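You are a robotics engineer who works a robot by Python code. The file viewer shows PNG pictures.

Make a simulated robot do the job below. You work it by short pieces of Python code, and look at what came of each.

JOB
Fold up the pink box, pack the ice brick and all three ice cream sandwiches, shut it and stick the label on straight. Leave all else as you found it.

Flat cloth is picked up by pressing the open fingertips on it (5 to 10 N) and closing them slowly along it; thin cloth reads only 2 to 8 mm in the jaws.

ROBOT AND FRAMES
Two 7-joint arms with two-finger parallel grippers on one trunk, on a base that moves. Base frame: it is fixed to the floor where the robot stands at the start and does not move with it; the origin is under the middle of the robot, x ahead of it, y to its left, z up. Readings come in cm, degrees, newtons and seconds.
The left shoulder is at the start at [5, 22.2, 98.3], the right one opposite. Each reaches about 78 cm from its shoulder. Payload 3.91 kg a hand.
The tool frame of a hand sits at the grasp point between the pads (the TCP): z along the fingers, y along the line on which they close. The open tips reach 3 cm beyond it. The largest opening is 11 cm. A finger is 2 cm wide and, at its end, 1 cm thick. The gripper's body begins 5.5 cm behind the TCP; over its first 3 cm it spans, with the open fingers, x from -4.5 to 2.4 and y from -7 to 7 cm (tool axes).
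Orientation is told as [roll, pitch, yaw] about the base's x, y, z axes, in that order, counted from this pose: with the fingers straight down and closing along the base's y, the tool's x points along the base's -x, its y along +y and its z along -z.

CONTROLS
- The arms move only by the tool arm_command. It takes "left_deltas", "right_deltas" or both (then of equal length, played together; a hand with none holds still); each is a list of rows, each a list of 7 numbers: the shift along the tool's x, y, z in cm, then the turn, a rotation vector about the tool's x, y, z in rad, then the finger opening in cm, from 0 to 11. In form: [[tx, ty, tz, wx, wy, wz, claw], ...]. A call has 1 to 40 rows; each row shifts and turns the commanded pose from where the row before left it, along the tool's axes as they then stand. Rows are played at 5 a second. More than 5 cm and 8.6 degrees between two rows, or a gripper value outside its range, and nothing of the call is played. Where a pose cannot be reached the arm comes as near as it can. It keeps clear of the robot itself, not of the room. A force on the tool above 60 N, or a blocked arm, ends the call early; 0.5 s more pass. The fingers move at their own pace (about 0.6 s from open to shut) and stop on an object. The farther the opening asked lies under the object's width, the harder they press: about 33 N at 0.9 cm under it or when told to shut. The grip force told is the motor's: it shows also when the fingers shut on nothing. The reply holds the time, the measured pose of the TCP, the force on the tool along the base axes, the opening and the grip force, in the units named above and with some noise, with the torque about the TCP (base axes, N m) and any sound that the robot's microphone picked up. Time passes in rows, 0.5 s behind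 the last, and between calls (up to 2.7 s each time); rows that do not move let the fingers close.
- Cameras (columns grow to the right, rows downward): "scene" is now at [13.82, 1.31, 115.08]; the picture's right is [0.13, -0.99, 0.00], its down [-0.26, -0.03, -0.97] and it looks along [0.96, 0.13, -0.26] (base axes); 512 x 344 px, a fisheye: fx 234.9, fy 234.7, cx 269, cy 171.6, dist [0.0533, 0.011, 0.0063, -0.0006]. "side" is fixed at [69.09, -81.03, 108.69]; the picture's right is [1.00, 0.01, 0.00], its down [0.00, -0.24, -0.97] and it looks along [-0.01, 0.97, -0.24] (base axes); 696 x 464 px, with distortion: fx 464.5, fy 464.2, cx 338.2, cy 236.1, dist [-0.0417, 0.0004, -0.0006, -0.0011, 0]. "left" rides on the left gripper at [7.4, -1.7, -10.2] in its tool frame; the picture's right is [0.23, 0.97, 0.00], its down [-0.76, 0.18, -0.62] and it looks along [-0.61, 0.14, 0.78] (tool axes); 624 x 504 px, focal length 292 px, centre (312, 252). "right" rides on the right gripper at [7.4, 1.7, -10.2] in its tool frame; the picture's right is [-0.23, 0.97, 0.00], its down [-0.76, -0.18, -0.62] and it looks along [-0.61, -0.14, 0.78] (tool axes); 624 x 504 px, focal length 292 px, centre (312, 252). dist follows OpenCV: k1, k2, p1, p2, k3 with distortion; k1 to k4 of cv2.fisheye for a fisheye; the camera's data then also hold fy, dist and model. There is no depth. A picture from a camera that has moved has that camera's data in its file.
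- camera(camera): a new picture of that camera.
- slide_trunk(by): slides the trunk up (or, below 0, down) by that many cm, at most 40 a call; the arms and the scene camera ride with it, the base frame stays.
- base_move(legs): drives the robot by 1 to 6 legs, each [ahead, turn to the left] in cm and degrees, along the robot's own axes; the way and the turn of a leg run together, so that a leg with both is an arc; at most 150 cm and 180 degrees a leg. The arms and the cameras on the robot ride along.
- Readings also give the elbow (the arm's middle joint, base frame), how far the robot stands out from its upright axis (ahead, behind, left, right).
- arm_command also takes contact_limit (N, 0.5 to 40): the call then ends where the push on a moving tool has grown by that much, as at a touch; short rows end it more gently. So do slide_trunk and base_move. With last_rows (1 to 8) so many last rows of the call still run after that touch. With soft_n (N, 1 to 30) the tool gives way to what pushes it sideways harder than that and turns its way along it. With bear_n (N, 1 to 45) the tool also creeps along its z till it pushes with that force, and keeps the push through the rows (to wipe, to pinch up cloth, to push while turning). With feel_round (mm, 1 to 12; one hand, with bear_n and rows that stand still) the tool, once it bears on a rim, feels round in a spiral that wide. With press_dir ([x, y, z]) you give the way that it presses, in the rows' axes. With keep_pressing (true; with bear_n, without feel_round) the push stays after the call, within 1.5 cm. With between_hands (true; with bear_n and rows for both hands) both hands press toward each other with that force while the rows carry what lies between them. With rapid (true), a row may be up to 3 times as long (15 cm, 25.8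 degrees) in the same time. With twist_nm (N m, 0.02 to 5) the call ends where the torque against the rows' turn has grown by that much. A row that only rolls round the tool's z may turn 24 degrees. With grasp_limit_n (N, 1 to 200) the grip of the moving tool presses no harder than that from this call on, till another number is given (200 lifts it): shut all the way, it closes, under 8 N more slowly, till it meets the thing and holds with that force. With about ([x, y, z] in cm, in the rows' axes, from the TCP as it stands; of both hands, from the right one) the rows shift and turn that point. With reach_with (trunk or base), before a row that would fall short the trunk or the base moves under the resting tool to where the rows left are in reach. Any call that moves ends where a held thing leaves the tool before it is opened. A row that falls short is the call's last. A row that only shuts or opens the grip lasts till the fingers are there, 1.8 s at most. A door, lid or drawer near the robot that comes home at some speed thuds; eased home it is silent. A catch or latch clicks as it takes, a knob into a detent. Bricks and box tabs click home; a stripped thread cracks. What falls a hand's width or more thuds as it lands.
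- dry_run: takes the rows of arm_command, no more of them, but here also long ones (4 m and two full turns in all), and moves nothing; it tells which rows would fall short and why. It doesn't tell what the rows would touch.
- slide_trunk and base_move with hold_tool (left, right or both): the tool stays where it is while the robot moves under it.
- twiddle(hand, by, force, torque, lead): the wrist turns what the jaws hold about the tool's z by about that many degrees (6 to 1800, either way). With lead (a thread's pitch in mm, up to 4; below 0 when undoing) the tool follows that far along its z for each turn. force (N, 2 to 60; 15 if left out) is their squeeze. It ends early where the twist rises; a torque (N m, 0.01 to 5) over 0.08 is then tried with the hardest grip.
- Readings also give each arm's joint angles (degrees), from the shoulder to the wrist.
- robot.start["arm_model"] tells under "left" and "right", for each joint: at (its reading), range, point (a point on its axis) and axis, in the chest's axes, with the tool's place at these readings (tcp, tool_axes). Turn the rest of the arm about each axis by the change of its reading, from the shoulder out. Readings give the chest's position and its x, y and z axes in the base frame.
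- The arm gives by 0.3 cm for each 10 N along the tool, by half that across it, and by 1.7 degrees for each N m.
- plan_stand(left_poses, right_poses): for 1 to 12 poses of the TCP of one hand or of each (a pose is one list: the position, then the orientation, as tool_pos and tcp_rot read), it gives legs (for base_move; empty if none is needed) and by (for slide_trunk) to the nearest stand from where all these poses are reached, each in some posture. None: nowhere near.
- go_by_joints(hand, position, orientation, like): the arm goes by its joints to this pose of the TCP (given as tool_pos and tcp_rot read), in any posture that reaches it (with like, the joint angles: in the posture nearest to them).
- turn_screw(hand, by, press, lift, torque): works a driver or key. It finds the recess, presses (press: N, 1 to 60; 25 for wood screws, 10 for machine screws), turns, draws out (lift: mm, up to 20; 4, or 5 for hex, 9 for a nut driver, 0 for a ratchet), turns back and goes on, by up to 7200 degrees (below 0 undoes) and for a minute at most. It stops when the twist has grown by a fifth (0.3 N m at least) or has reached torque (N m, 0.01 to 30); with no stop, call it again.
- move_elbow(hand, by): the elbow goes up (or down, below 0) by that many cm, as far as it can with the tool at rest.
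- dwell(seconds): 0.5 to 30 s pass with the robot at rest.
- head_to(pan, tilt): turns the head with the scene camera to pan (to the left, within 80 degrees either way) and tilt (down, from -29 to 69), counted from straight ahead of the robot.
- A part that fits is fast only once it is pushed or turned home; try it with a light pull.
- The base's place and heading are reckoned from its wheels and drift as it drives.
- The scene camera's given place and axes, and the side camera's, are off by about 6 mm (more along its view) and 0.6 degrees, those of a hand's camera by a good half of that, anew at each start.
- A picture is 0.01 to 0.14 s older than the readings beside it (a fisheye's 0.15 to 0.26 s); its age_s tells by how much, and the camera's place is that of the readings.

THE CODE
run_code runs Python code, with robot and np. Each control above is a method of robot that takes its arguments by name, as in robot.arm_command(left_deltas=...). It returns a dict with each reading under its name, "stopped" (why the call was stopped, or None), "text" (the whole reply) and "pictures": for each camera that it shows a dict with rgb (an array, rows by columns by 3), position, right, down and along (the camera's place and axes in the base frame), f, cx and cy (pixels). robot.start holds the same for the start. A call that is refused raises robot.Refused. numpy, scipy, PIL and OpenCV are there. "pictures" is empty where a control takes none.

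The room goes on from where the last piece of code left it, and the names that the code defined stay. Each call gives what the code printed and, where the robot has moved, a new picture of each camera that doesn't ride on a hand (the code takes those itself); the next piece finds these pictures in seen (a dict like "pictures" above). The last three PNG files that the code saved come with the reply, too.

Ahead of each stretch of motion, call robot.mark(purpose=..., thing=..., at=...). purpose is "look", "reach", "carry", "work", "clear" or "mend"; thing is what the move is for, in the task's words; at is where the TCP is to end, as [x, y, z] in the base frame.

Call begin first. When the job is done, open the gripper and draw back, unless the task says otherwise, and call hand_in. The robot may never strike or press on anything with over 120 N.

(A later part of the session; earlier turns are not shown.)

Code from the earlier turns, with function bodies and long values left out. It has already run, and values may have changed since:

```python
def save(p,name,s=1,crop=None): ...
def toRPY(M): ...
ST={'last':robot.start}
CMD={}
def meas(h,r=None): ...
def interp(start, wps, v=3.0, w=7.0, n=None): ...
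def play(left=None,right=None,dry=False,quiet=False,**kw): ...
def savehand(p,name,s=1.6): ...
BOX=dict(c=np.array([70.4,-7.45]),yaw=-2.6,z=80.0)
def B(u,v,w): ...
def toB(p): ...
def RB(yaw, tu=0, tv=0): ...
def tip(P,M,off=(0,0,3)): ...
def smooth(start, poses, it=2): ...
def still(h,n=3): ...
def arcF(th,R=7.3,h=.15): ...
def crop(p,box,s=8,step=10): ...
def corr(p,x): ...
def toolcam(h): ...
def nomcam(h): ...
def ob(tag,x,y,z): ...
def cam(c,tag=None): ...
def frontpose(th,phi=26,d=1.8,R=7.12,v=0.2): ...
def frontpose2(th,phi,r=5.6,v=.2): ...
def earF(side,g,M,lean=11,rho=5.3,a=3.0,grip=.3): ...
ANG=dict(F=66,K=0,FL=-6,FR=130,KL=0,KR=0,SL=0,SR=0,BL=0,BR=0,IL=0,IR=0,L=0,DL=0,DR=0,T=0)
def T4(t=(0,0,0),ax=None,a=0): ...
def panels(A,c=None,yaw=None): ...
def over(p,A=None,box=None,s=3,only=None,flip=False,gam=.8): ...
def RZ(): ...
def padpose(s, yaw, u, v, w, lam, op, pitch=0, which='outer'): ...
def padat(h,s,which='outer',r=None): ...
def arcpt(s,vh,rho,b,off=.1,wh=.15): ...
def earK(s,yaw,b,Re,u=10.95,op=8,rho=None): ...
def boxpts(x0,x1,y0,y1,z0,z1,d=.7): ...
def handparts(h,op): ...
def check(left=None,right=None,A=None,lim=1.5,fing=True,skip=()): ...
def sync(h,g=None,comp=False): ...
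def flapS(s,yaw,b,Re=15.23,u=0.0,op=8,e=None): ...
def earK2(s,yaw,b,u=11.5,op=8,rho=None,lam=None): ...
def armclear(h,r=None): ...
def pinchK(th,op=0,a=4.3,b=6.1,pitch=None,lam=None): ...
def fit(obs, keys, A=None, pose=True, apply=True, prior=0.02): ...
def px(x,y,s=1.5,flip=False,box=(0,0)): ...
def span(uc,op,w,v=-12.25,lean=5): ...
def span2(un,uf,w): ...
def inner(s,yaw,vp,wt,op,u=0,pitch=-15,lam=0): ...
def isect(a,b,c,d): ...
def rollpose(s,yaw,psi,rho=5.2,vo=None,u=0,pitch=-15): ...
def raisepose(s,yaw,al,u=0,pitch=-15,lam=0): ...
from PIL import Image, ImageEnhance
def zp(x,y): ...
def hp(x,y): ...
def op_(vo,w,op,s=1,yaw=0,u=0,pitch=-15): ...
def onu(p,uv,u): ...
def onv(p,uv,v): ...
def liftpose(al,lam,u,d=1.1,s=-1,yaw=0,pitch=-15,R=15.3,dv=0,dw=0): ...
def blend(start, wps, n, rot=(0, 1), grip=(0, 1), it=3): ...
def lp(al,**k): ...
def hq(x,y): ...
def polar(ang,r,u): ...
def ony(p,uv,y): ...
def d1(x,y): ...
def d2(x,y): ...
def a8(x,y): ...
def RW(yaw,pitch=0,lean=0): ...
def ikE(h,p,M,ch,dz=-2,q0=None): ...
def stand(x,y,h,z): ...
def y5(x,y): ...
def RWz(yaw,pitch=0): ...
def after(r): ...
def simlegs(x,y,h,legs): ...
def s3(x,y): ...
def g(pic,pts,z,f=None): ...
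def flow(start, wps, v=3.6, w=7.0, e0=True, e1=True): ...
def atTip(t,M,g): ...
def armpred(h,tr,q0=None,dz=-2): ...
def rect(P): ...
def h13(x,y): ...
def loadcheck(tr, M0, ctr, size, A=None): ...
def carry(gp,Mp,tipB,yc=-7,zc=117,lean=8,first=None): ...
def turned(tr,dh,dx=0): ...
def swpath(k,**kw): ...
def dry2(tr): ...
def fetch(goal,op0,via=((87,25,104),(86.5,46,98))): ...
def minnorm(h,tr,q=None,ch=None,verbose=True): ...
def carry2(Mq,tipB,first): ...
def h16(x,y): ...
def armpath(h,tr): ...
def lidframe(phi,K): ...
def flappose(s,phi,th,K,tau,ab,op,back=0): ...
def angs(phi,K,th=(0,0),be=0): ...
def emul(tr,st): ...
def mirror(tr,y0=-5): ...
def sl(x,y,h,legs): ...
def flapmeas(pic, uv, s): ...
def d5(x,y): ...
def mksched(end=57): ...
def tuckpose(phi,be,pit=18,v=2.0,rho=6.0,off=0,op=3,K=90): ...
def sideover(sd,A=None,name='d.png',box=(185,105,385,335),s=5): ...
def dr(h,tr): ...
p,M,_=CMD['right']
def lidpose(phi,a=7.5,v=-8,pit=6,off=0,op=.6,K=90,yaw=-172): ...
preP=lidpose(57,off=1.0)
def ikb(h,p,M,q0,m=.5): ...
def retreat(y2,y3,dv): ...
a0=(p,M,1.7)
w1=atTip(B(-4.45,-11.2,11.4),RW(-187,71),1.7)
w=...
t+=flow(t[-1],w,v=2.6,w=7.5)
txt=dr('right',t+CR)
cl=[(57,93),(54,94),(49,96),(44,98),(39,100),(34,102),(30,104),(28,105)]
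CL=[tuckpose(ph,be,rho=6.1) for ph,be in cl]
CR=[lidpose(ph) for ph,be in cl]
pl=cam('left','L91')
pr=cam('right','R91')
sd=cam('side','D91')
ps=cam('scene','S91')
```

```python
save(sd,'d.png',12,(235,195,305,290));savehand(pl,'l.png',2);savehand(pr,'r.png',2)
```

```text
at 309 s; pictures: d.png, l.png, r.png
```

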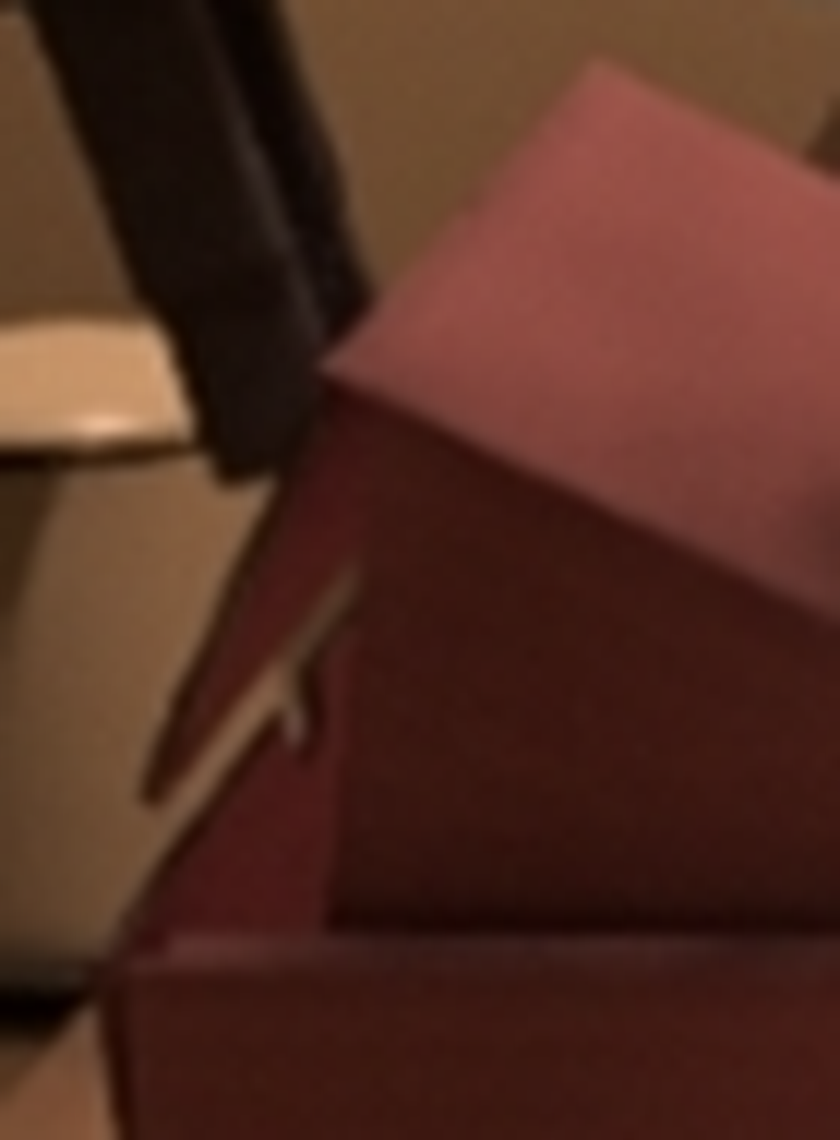

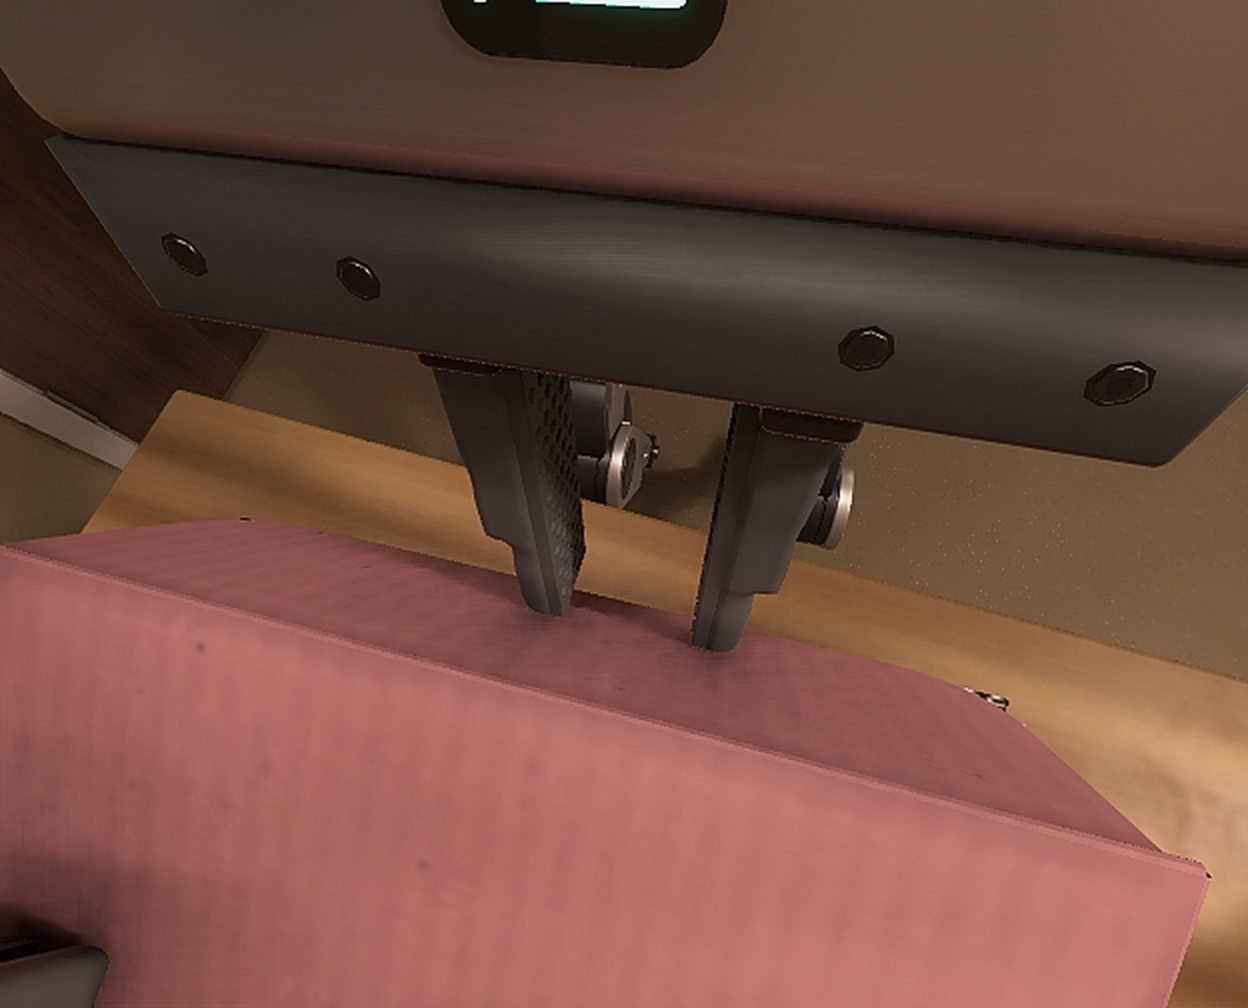

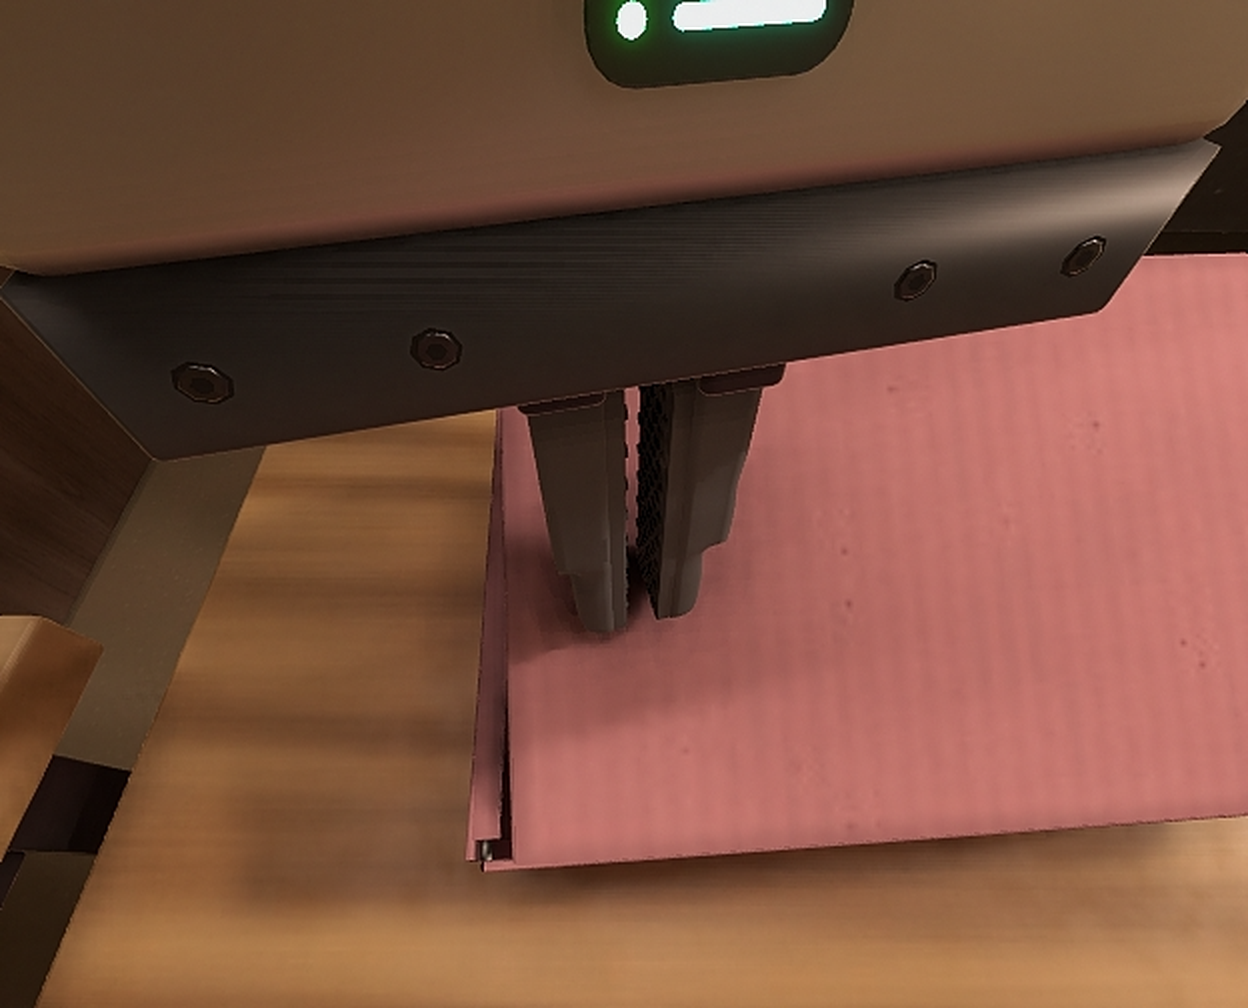

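```python
Pn=panels(ANG)
for k in('L','T'): print(k,[toB(q).round(1).tolist() for q in Pn[k]])
obs=[(pl,hp(1203,872),'L',2),(pl,hp(20,553),'L',1,2),(pl,hp(600,707),'L',1,2),(pl,hp(1168,1000),'L',2,3),(pl,hp(640,609),'T',3,4),(pl,hp(400,548),'T',3,4),(pl,hp(850,658),'T',3,4),(pl,hp(1000,697),'F',1),(pl,hp(243,518),'F',2),
(pr,hp(473,858),'SR',2),(pr,hp(486,866),'K',1),(pr,hp(1240,813),'K',1,2),(pr,hp(850,842),'K',1,2),(pr,hp(1200,256),'L',1,2),(pr,hp(487,600),'SR',1,2)]
fit(obs,['F','K','L','T'])
Pn=panels(ANG);print('phi',180-ANG['K']-ANG['L'],'tuck tip',toB(Pn['T'][3]).round(2),'front top',toB(Pn['F'][1]).round(2))
pL,ML=meas('left');print('left far edge',toB(pL+ML@[1,0,3]).round(2),'crease',toB(Pn['T'][0]).round(2))
sideover(sd,box=(225,185,375,335),s=7)
```

```text
L [[8.0, -11.2, 7.4], [-5.8, -11.2, 14.7], [-5.8, 11.2, 14.7], [8.0, 11.2, 7.4]]
T [[-5.8, -10.8, 14.7], [-7.3, -10.8, 9.8], [-7.7, -10.0, 8.5], [-7.8, -8.8, 8.1], [-7.8, 8.8, 8.1], [-7.7, 10.0, 8.5], [-7.3, 10.8, 9.8], [-5.8, 10.8, 14.7]]
fit [63.62 -4.74 -0.82 83.6  89.02 63.81 91.83] res [ 0.5 -0.3 -0.2 -1.4 -2.   0.6 -1.   0.1 -0.7 -0.2  1.2  1.4 -2.6 -0.2  0.3  1.1  0.1  1.   0.6  3.7]
phi 27.172180054584608 tuck tip [-8.71 -8.8   8.29] front top [-8.8  12.08  7.26]
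left far edge [-7.37  1.74 10.89] crease [ -5.75 -10.8   14.52]
at 309 s; pictures: d.png
```

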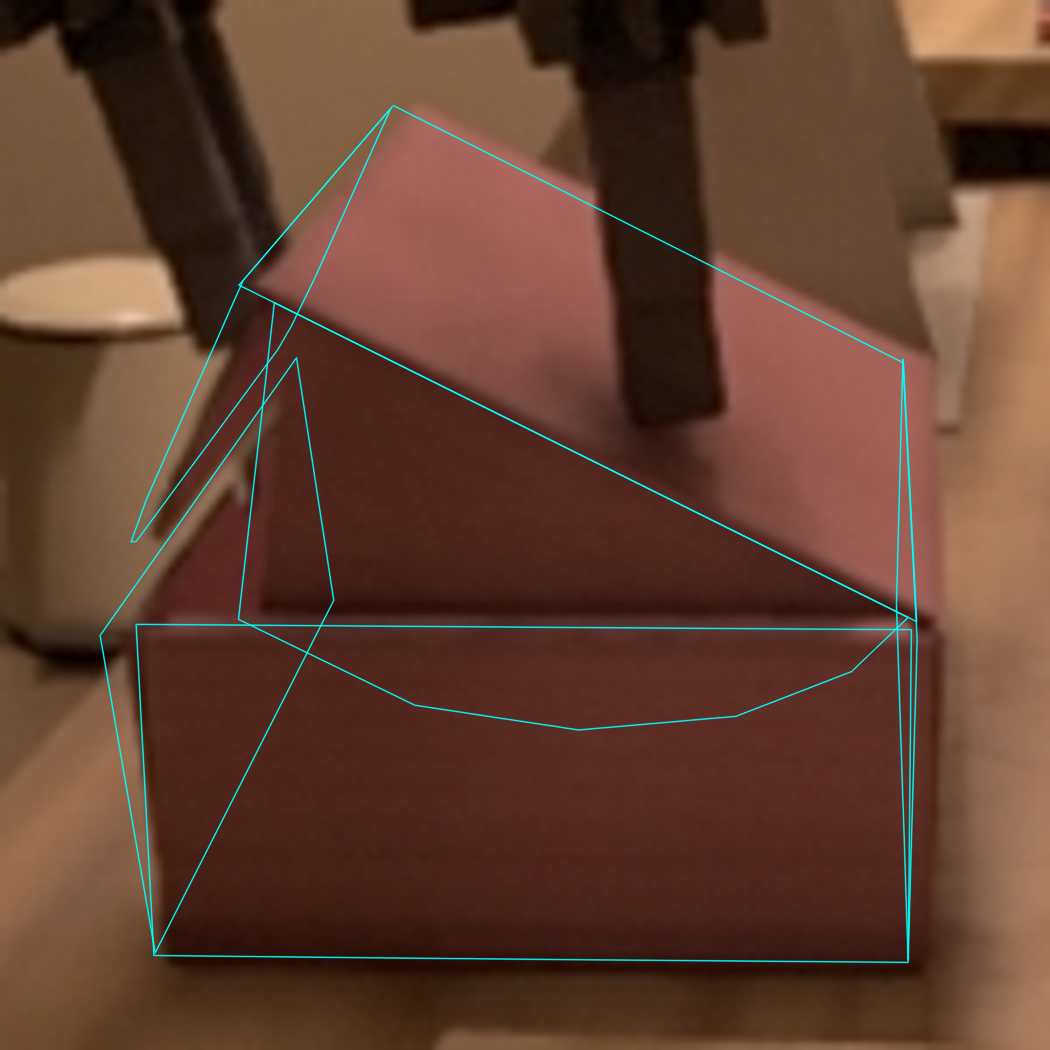

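```python
pL,ML,_=CMD['left'];pR,MR,_=CMD['right']
tl=[(pL,ML,5.5),(pL+[.1,0,0],ML,8.5),(pL+[.4,0,0],ML,9),(pL+[.7,0,0],ML,9),(pL+[.95,0,0],ML,9)]
tr=[(pR+[-.1,0,-.2],MR,.6),(pR+[-.2,0,-.35],MR,.6)]
r=play(left=tl,right=tr)
pl=cam('left','L92');pr=cam('right','R92');sd=cam('side','D92');ps=cam('scene','S92')
save(sd,'d.png',12,(235,195,305,290));save(over(pl,flip=True,s=2),'l.png',1);save(over(pr,flip=True,s=2),'r.png',1)
```

```text
t=311.1 stop=None
 L pos [55.26, -2.73, 93.45] rot [-0.2, 17.4, -180.0] F [-5.4, 1.2, 1.5] w 8.98 gf 0.0
 R pos [65.46, -12.9, 93.88] rot [-0.1, 6.4, -171.4] F [3.1, 0.0, 3.3] w 0.59 gf 0.0
  >left joints allow a turn about the tool's z of: [270.0, -70.0]
  >right joints allow a turn about the tool's z of: [130.0, -220.0]
  >stops so far: 2, the hardest at 72 N
at 311 s; pictures: scene, side, d.png, l.png, r.png
```

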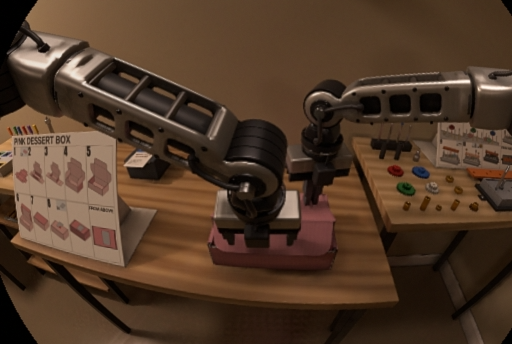

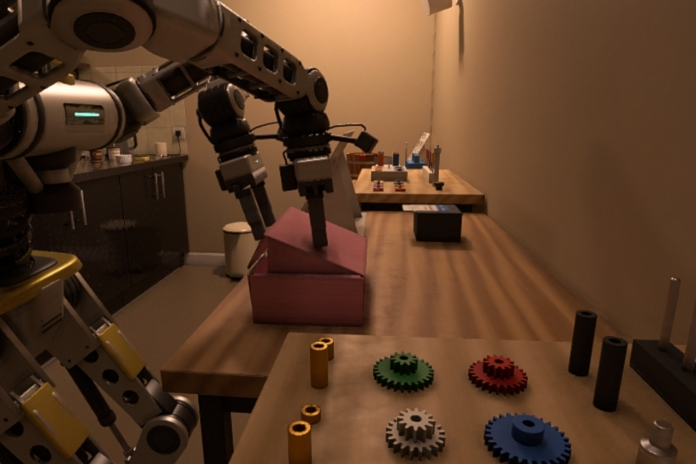

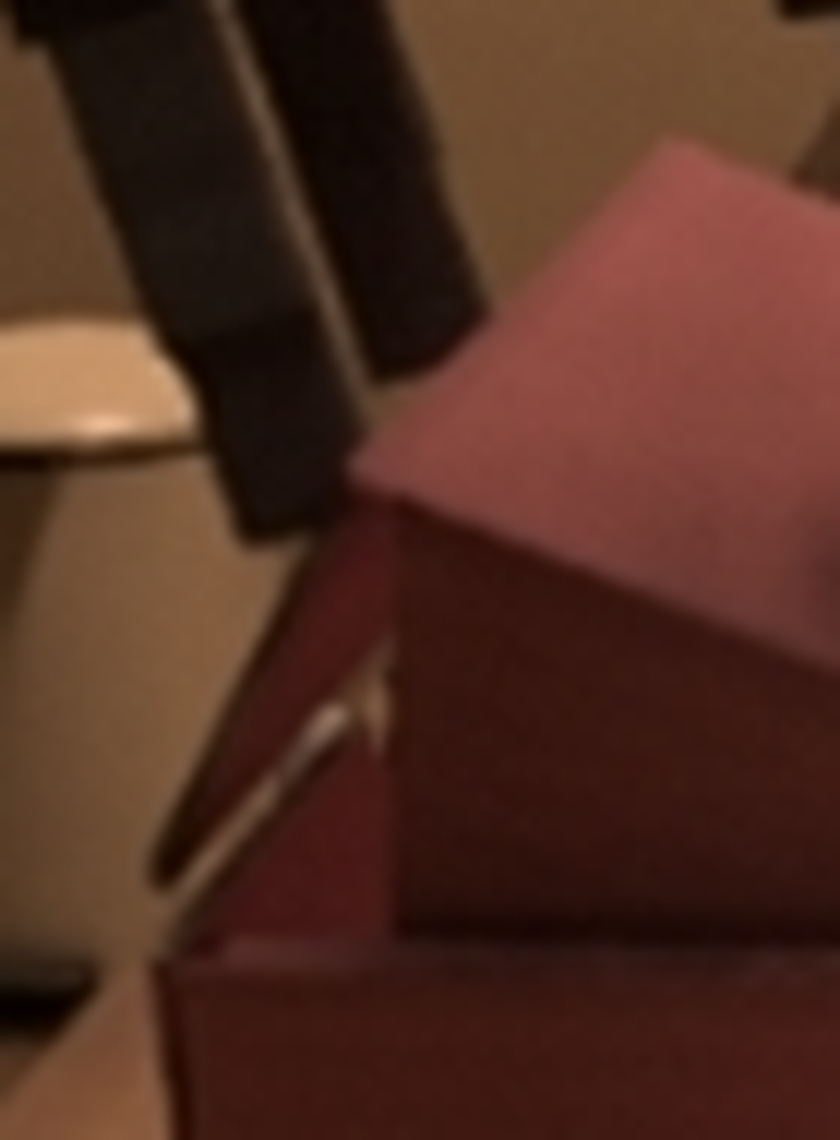

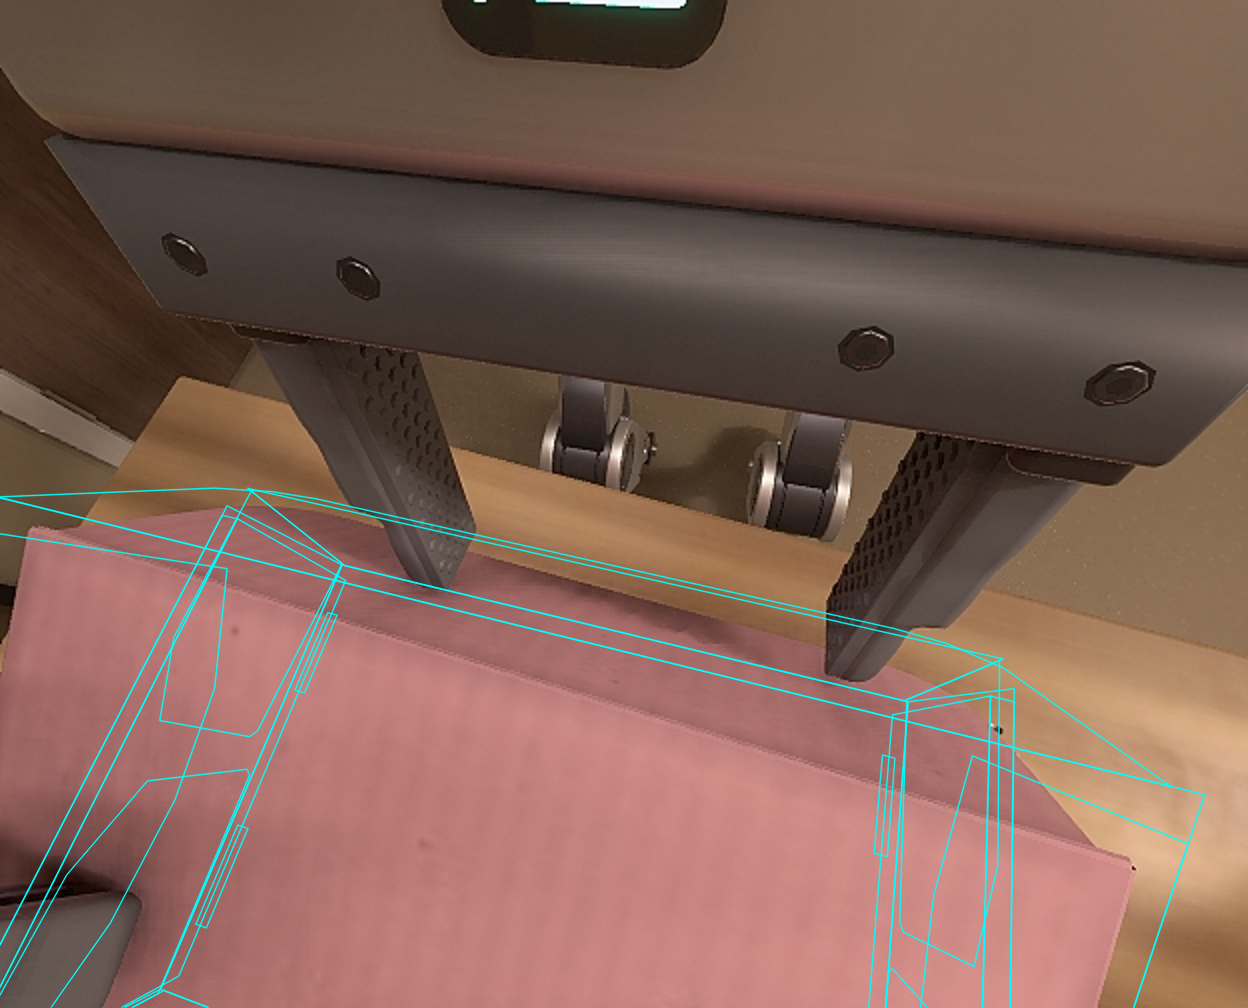

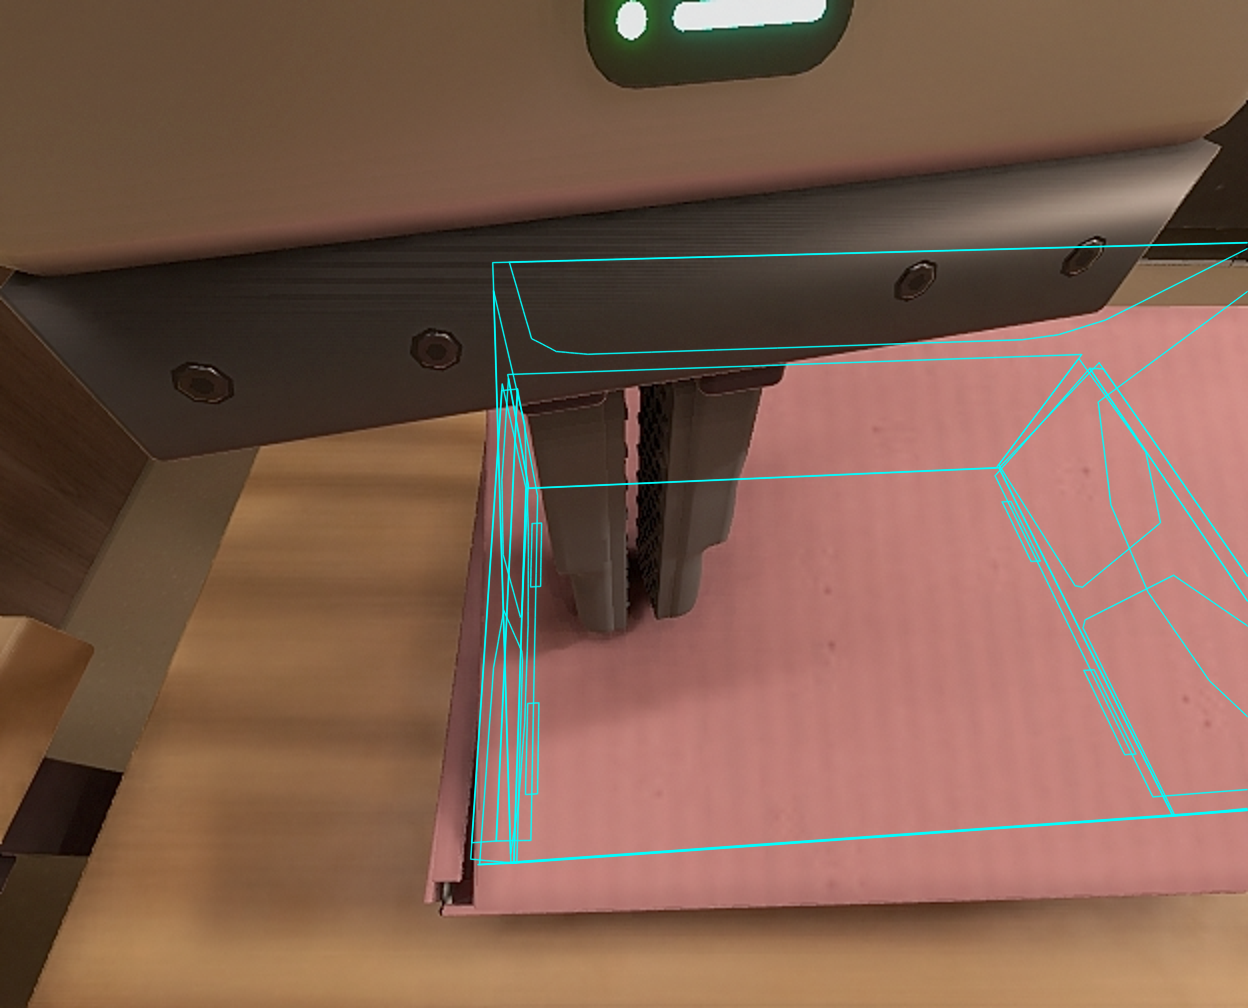

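```python
obs=[(pl,hp(1128,864),'L',2),(pl,hp(33,528),'L',1),(pl,hp(600,693),'L',1,2),(pl,hp(1093,1000),'L',2,3),(pl,hp(640,595),'T',3,4),(pl,hp(330,515),'T',3,4),(pl,hp(800,642),'T',3,4),
(pr,hp(430,900),'SR',2),(pr,hp(445,910),'K',1),(pr,hp(1240,888),'K',1,2),(pr,hp(850,900),'K',1,2),(pr,hp(1200,308),'L',1,2),(pr,hp(468,600),'SR',1,2)]
ANG['F']=85;BOX['c']=BOX['c']+[1,-.3]
fit(obs,['K','L','T'])
Pn=panels(ANG);print('phi',180-ANG['K']-ANG['L'],'tuck tip',toB(Pn['T'][3]).round(2),'front top',toB(Pn['F'][1]).round(2))
pL,ML=meas('left');print('left far edges',toB(pL+ML@[1,4.7,3]).round(2),toB(pL+ML@[1,-4.7,3]).round(2),'crease',toB(Pn['T'][0]).round(2))
def stoppose(off,v=-4.5,w=4.6,pit=11,op=9.5):
    Mb_=RW(180,pit);z=Mb_[:,2];ex=Mb_[:,0]
    Hc=np.array([8.2+off,v,7.4]);L_=(7.4-w)/-z[2]
    M=RZ()@Mb_;return (B(*(Hc+ex+L_*z))-3*M[:,2],M,op)
pR,MR,_=CMD['right']
tr=flow(CMD['right'],[(pR+[.6,0,1.6],None,None),(B(8.5,-6,14.3),None,7),(stoppose(1.3,w=7.5)[0],stoppose(0)[1],9.5),stoppose(.9)],v=2.5)
print(len(tr));check(right=tr,lim=2);print(dr('right',tr+[stoppose(0)]))
```

```text
fit [64.91 -5.19 -3.16 88.46 69.89 83.18] res [ 0.3  0.2  0.3  0.8 -3.5 -0.8 -1.3  1.   0.2 -3.6 -0.1  0.3  0.3 -0.2  0.4 -0.3  2.9]
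phi 21.652255491418686 tuck tip [-9.59 -8.8   7.09] front top [-8.62 12.08  7.27]
left far edges [-7.66 -2.66 10.87] [-8.18  6.73 10.9 ] crease [ -6.3  -10.8   13.15]
10
near: {'left fing-L': (1.6, 0), 'left fing-T': (0.2, 0), 'right fing-L': (0.6, 0), 'right body-LEFT': (3.0, 2), 'right fing-K': (0.9, 9), 'right fing-DR': (1.1, 9), 'right fing-KR': (1.6, 9), 'right fing-SR': (1.7, 9), 'right fing-BR': (1.6, 9), 'right fing-IR': (1.6, 9)}
every row is in reach
at 311 s; pictures: scene, side
```

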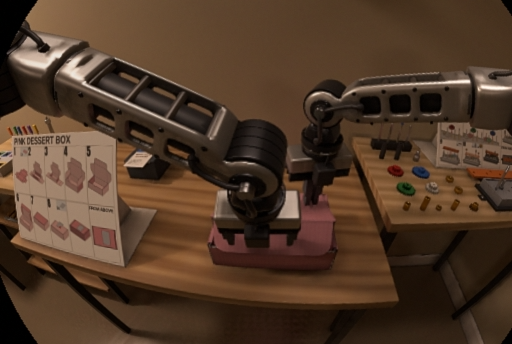

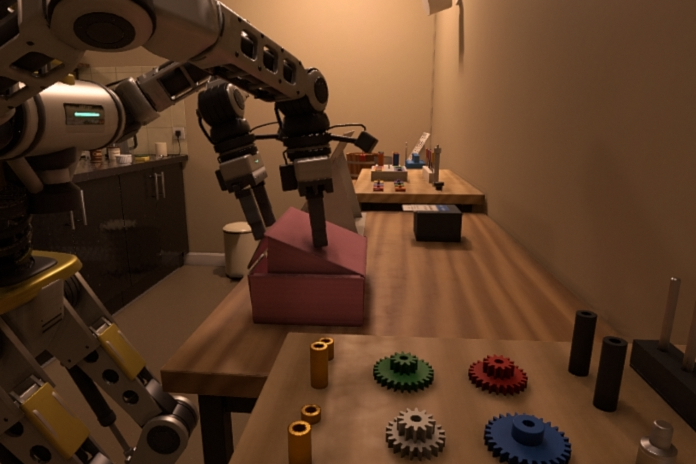

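```python
import inspect
print(CMD)
pl=cam('left','l0');pr=cam('right','r0');ps=cam('scene','s0');pd=cam('side','d0')
save(over(pl,s=1.6,only=['F','L','T','K'],flip=True),'l.png',1)
save(over(pr,s=1.6,only=['F','L','T','K'],flip=True),'r.png',1)
save(np.array(Image.fromarray(pd['rgb']).crop((185,105,385,335)).resize((1000,1150),Image.BICUBIC)),'d.png',1)
```

```text
{'left': [array([55.59, -2.88, 93.3 ]), array([[ 0.95,  0.01,  0.31],
       [ 0.01, -1.  ,  0.  ],
       [ 0.31,  0.  , -0.95]]), 9], 'right': [array([ 65.46, -12.82,  93.77]), array([[ 0.98,  0.15,  0.1 ],
       [ 0.15, -0.99,  0.02],
       [ 0.1 ,  0.  , -0.99]]), 0.6]}
at 311 s; pictures: l.png, r.png, d.png
```

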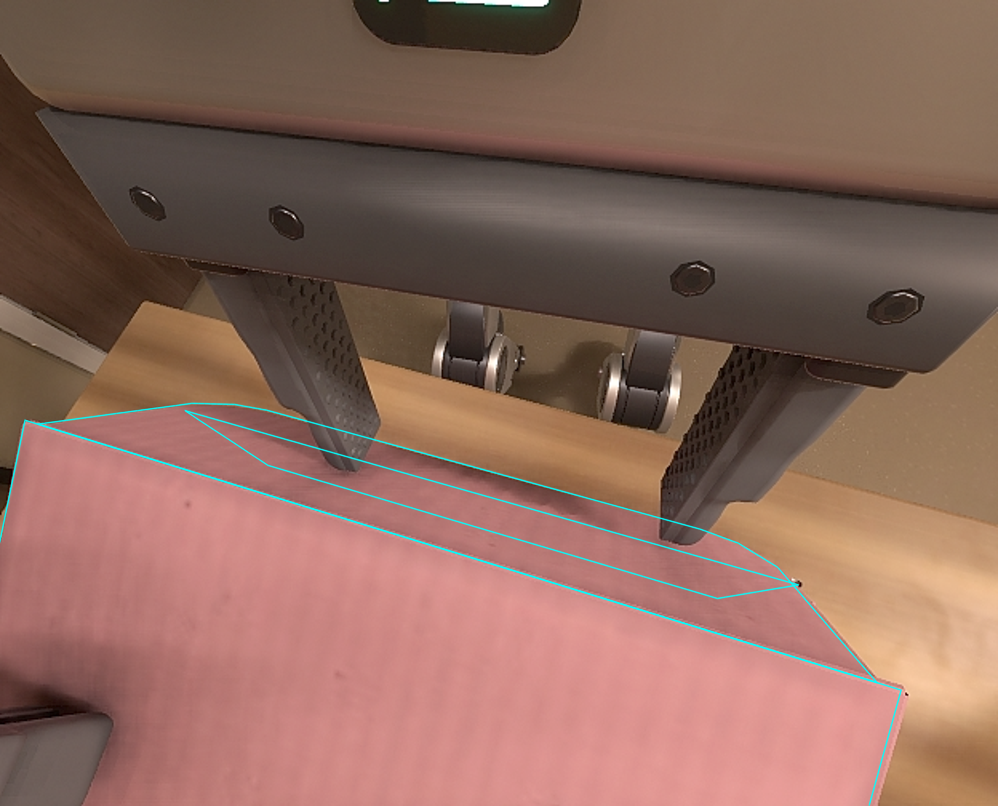

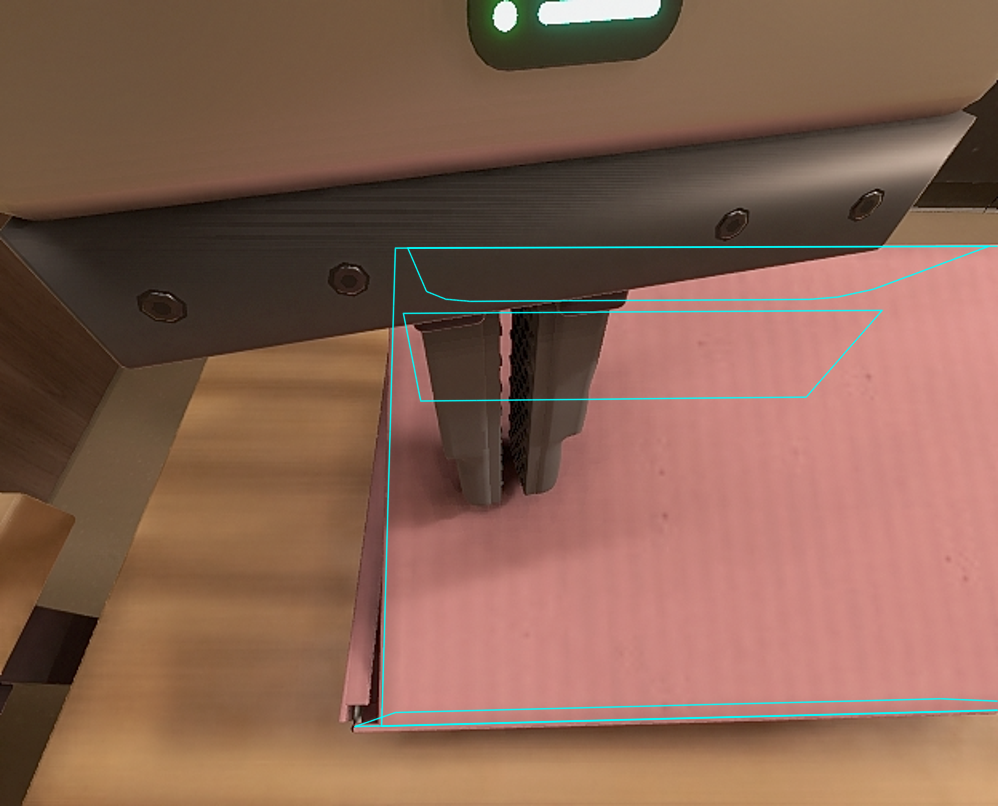

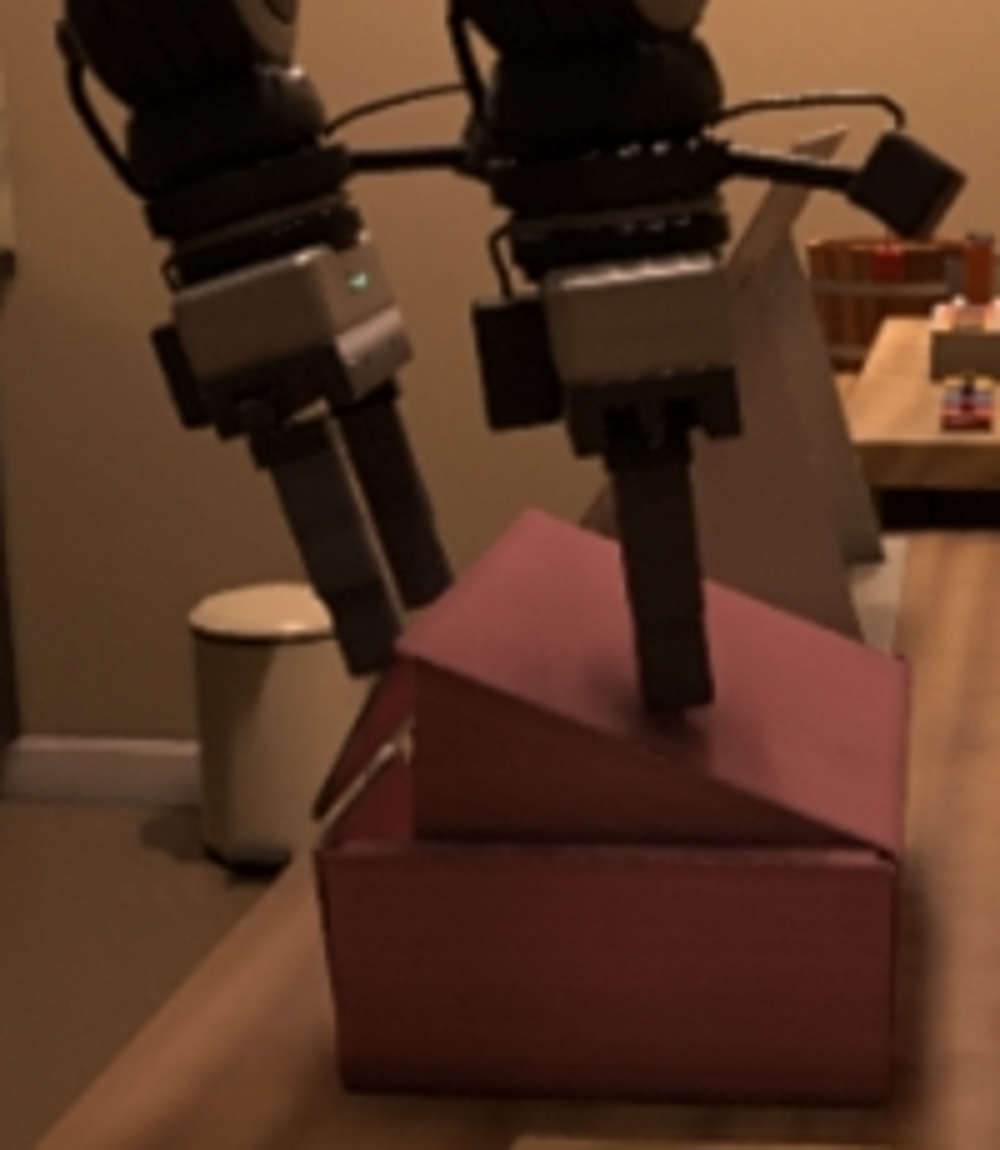

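```python
print(len(tr))
for p,M,g in tr: print(toB(p+3*M[:,2]).round(1),np.round(toRPY(M),0),round(g,1))
check(right=tr)
print(dr('right',tr))
print(ST['last']['text'])
```

```text
10
[ 1.4 -7.5 11.3] [   0.    6. -172.] 0.9
[ 1.9 -7.5 12.4] [   0.    7. -173.] 1.7
[ 3.7 -7.3 12.3] [   0.    7. -175.] 3.4
[ 6.  -6.8 12. ] [   0.    8. -177.] 4.7
[ 8.2 -6.3 11.6] [   0.    9. -178.] 6.2
[ 9.7 -5.4 10.4] [  0.  10. 179.] 7.9
[10.4 -4.6  8.3] [  0.  11. 177.] 9.1
[10.6 -4.5  6.5] [  0.  11. 177.] 9.5
[10.6 -4.5  5.3] [  0.  11. 177.] 9.5
[10.6 -4.5  4.8] [  0.  11. 177.] 9.5
near: {'left fing-T': (0.2, 0), 'right fing-L': (0.6, 0), 'right body-LEFT': (3.0, 2), 'right fing-K': (0.9, 9), 'right fing-DR': (1.1, 9)}
every row is in reach
t: 311.1
left_tool_pos: [55.26, -2.73, 93.45]
left_tcp_rot: [-0.2, 17.4, -180.0]
left_force: [-5.4, 1.2, 1.5]
left_moment: [-0.02, 0.15, -0.17]
left_gripper_width: 8.98
left_grasp_force: 0.0
left_joint angles: [121.2, 12.2, -117.5, 114.7, -87.3, 62.3, 98.0]
left_elbow: [47.23, 22.58, 124.51]
right_tool_pos: [65.46, -12.9, 93.88]
right_tcp_rot: [-0.1, 6.4, -171.4]
right_force: [3.1, 0.0, 3.3]
right_moment: [0.0, -0.09, 0.02]
right_gripper_width: 0.59
right_grasp_force: 0.0
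right_joint angles: [112.5, 23.4, -116.5, 91.3, -74.2, 69.7, 53.8]
right_elbow: [48.23, -36.78, 120.09]
left joints allow a turn about the tool's z of: [270.0, -70.0]
right joints allow a turn about the tool's z of: [130.0, -220.0]
trunk travel left (down, up): [-34.5, 13.7]
robot x, y, heading: [16.8, -4.6, 0.6]
stands out: [57.7, 29.3, 33.3, 39.4]
chest position: [16.7, -4.47, 110.32]
chest axes: [[0.9999, 0.0121, 0.0004], [-0.0121, 0.9999, -0.0001], [-0.0004, 0.0001, 1.0]]
head pan, tilt: [-0.1, 35.0]
stops so far: 2, the hardest at 72 N
at 311 s; pictures: scene, side
```

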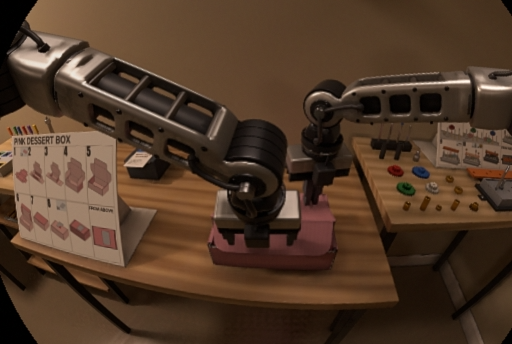

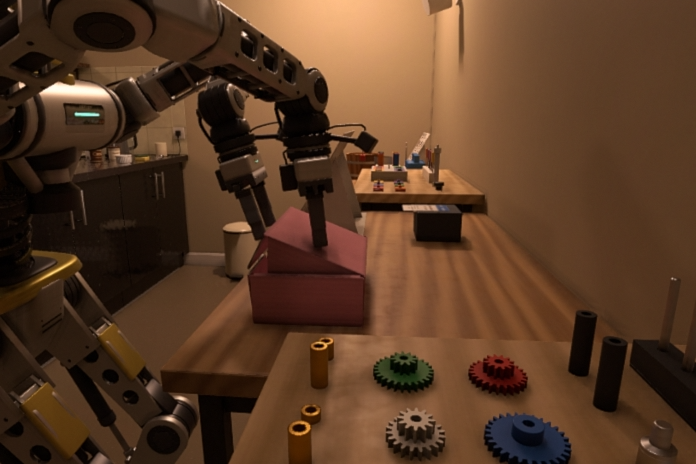

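```python
robot.mark(purpose='reach',thing='pink box (steady its back wall)',at=[float(x) for x in tr[-1][0]])
r=play(right=tr)
pl=cam('left','l1');pr=cam('right','r1');pd=cam('side','d1')
save(over(pl,s=1.6,only=['F','L','T','K'],flip=True),'l.png',1)
save(over(pr,s=1.6,only=['L','K'],flip=True),'r.png',1)
save(np.array(Image.fromarray(pd['rgb']).crop((205,155,405,335)).resize((1000,900),Image.BICUBIC)),'d.png',1)
```

```text
t=313.4 stop=None
 L pos [55.46, -2.98, 93.42] rot [0.1, 17.9, -179.8] F [-1.5, 0.2, 2.9] w 9.01 gf 0.1
 R pos [74.69, -10.28, 87.82] rot [0.3, 11.1, 177.0] F [1.7, -1.0, 1.6] w 9.48 gf 0.1
  >right joints allow a turn about the tool's z of: [120.0, -220.0]
  >stops so far: 2, the hardest at 72 N
at 313 s; pictures: scene, side, l.png, r.png, d.png
```

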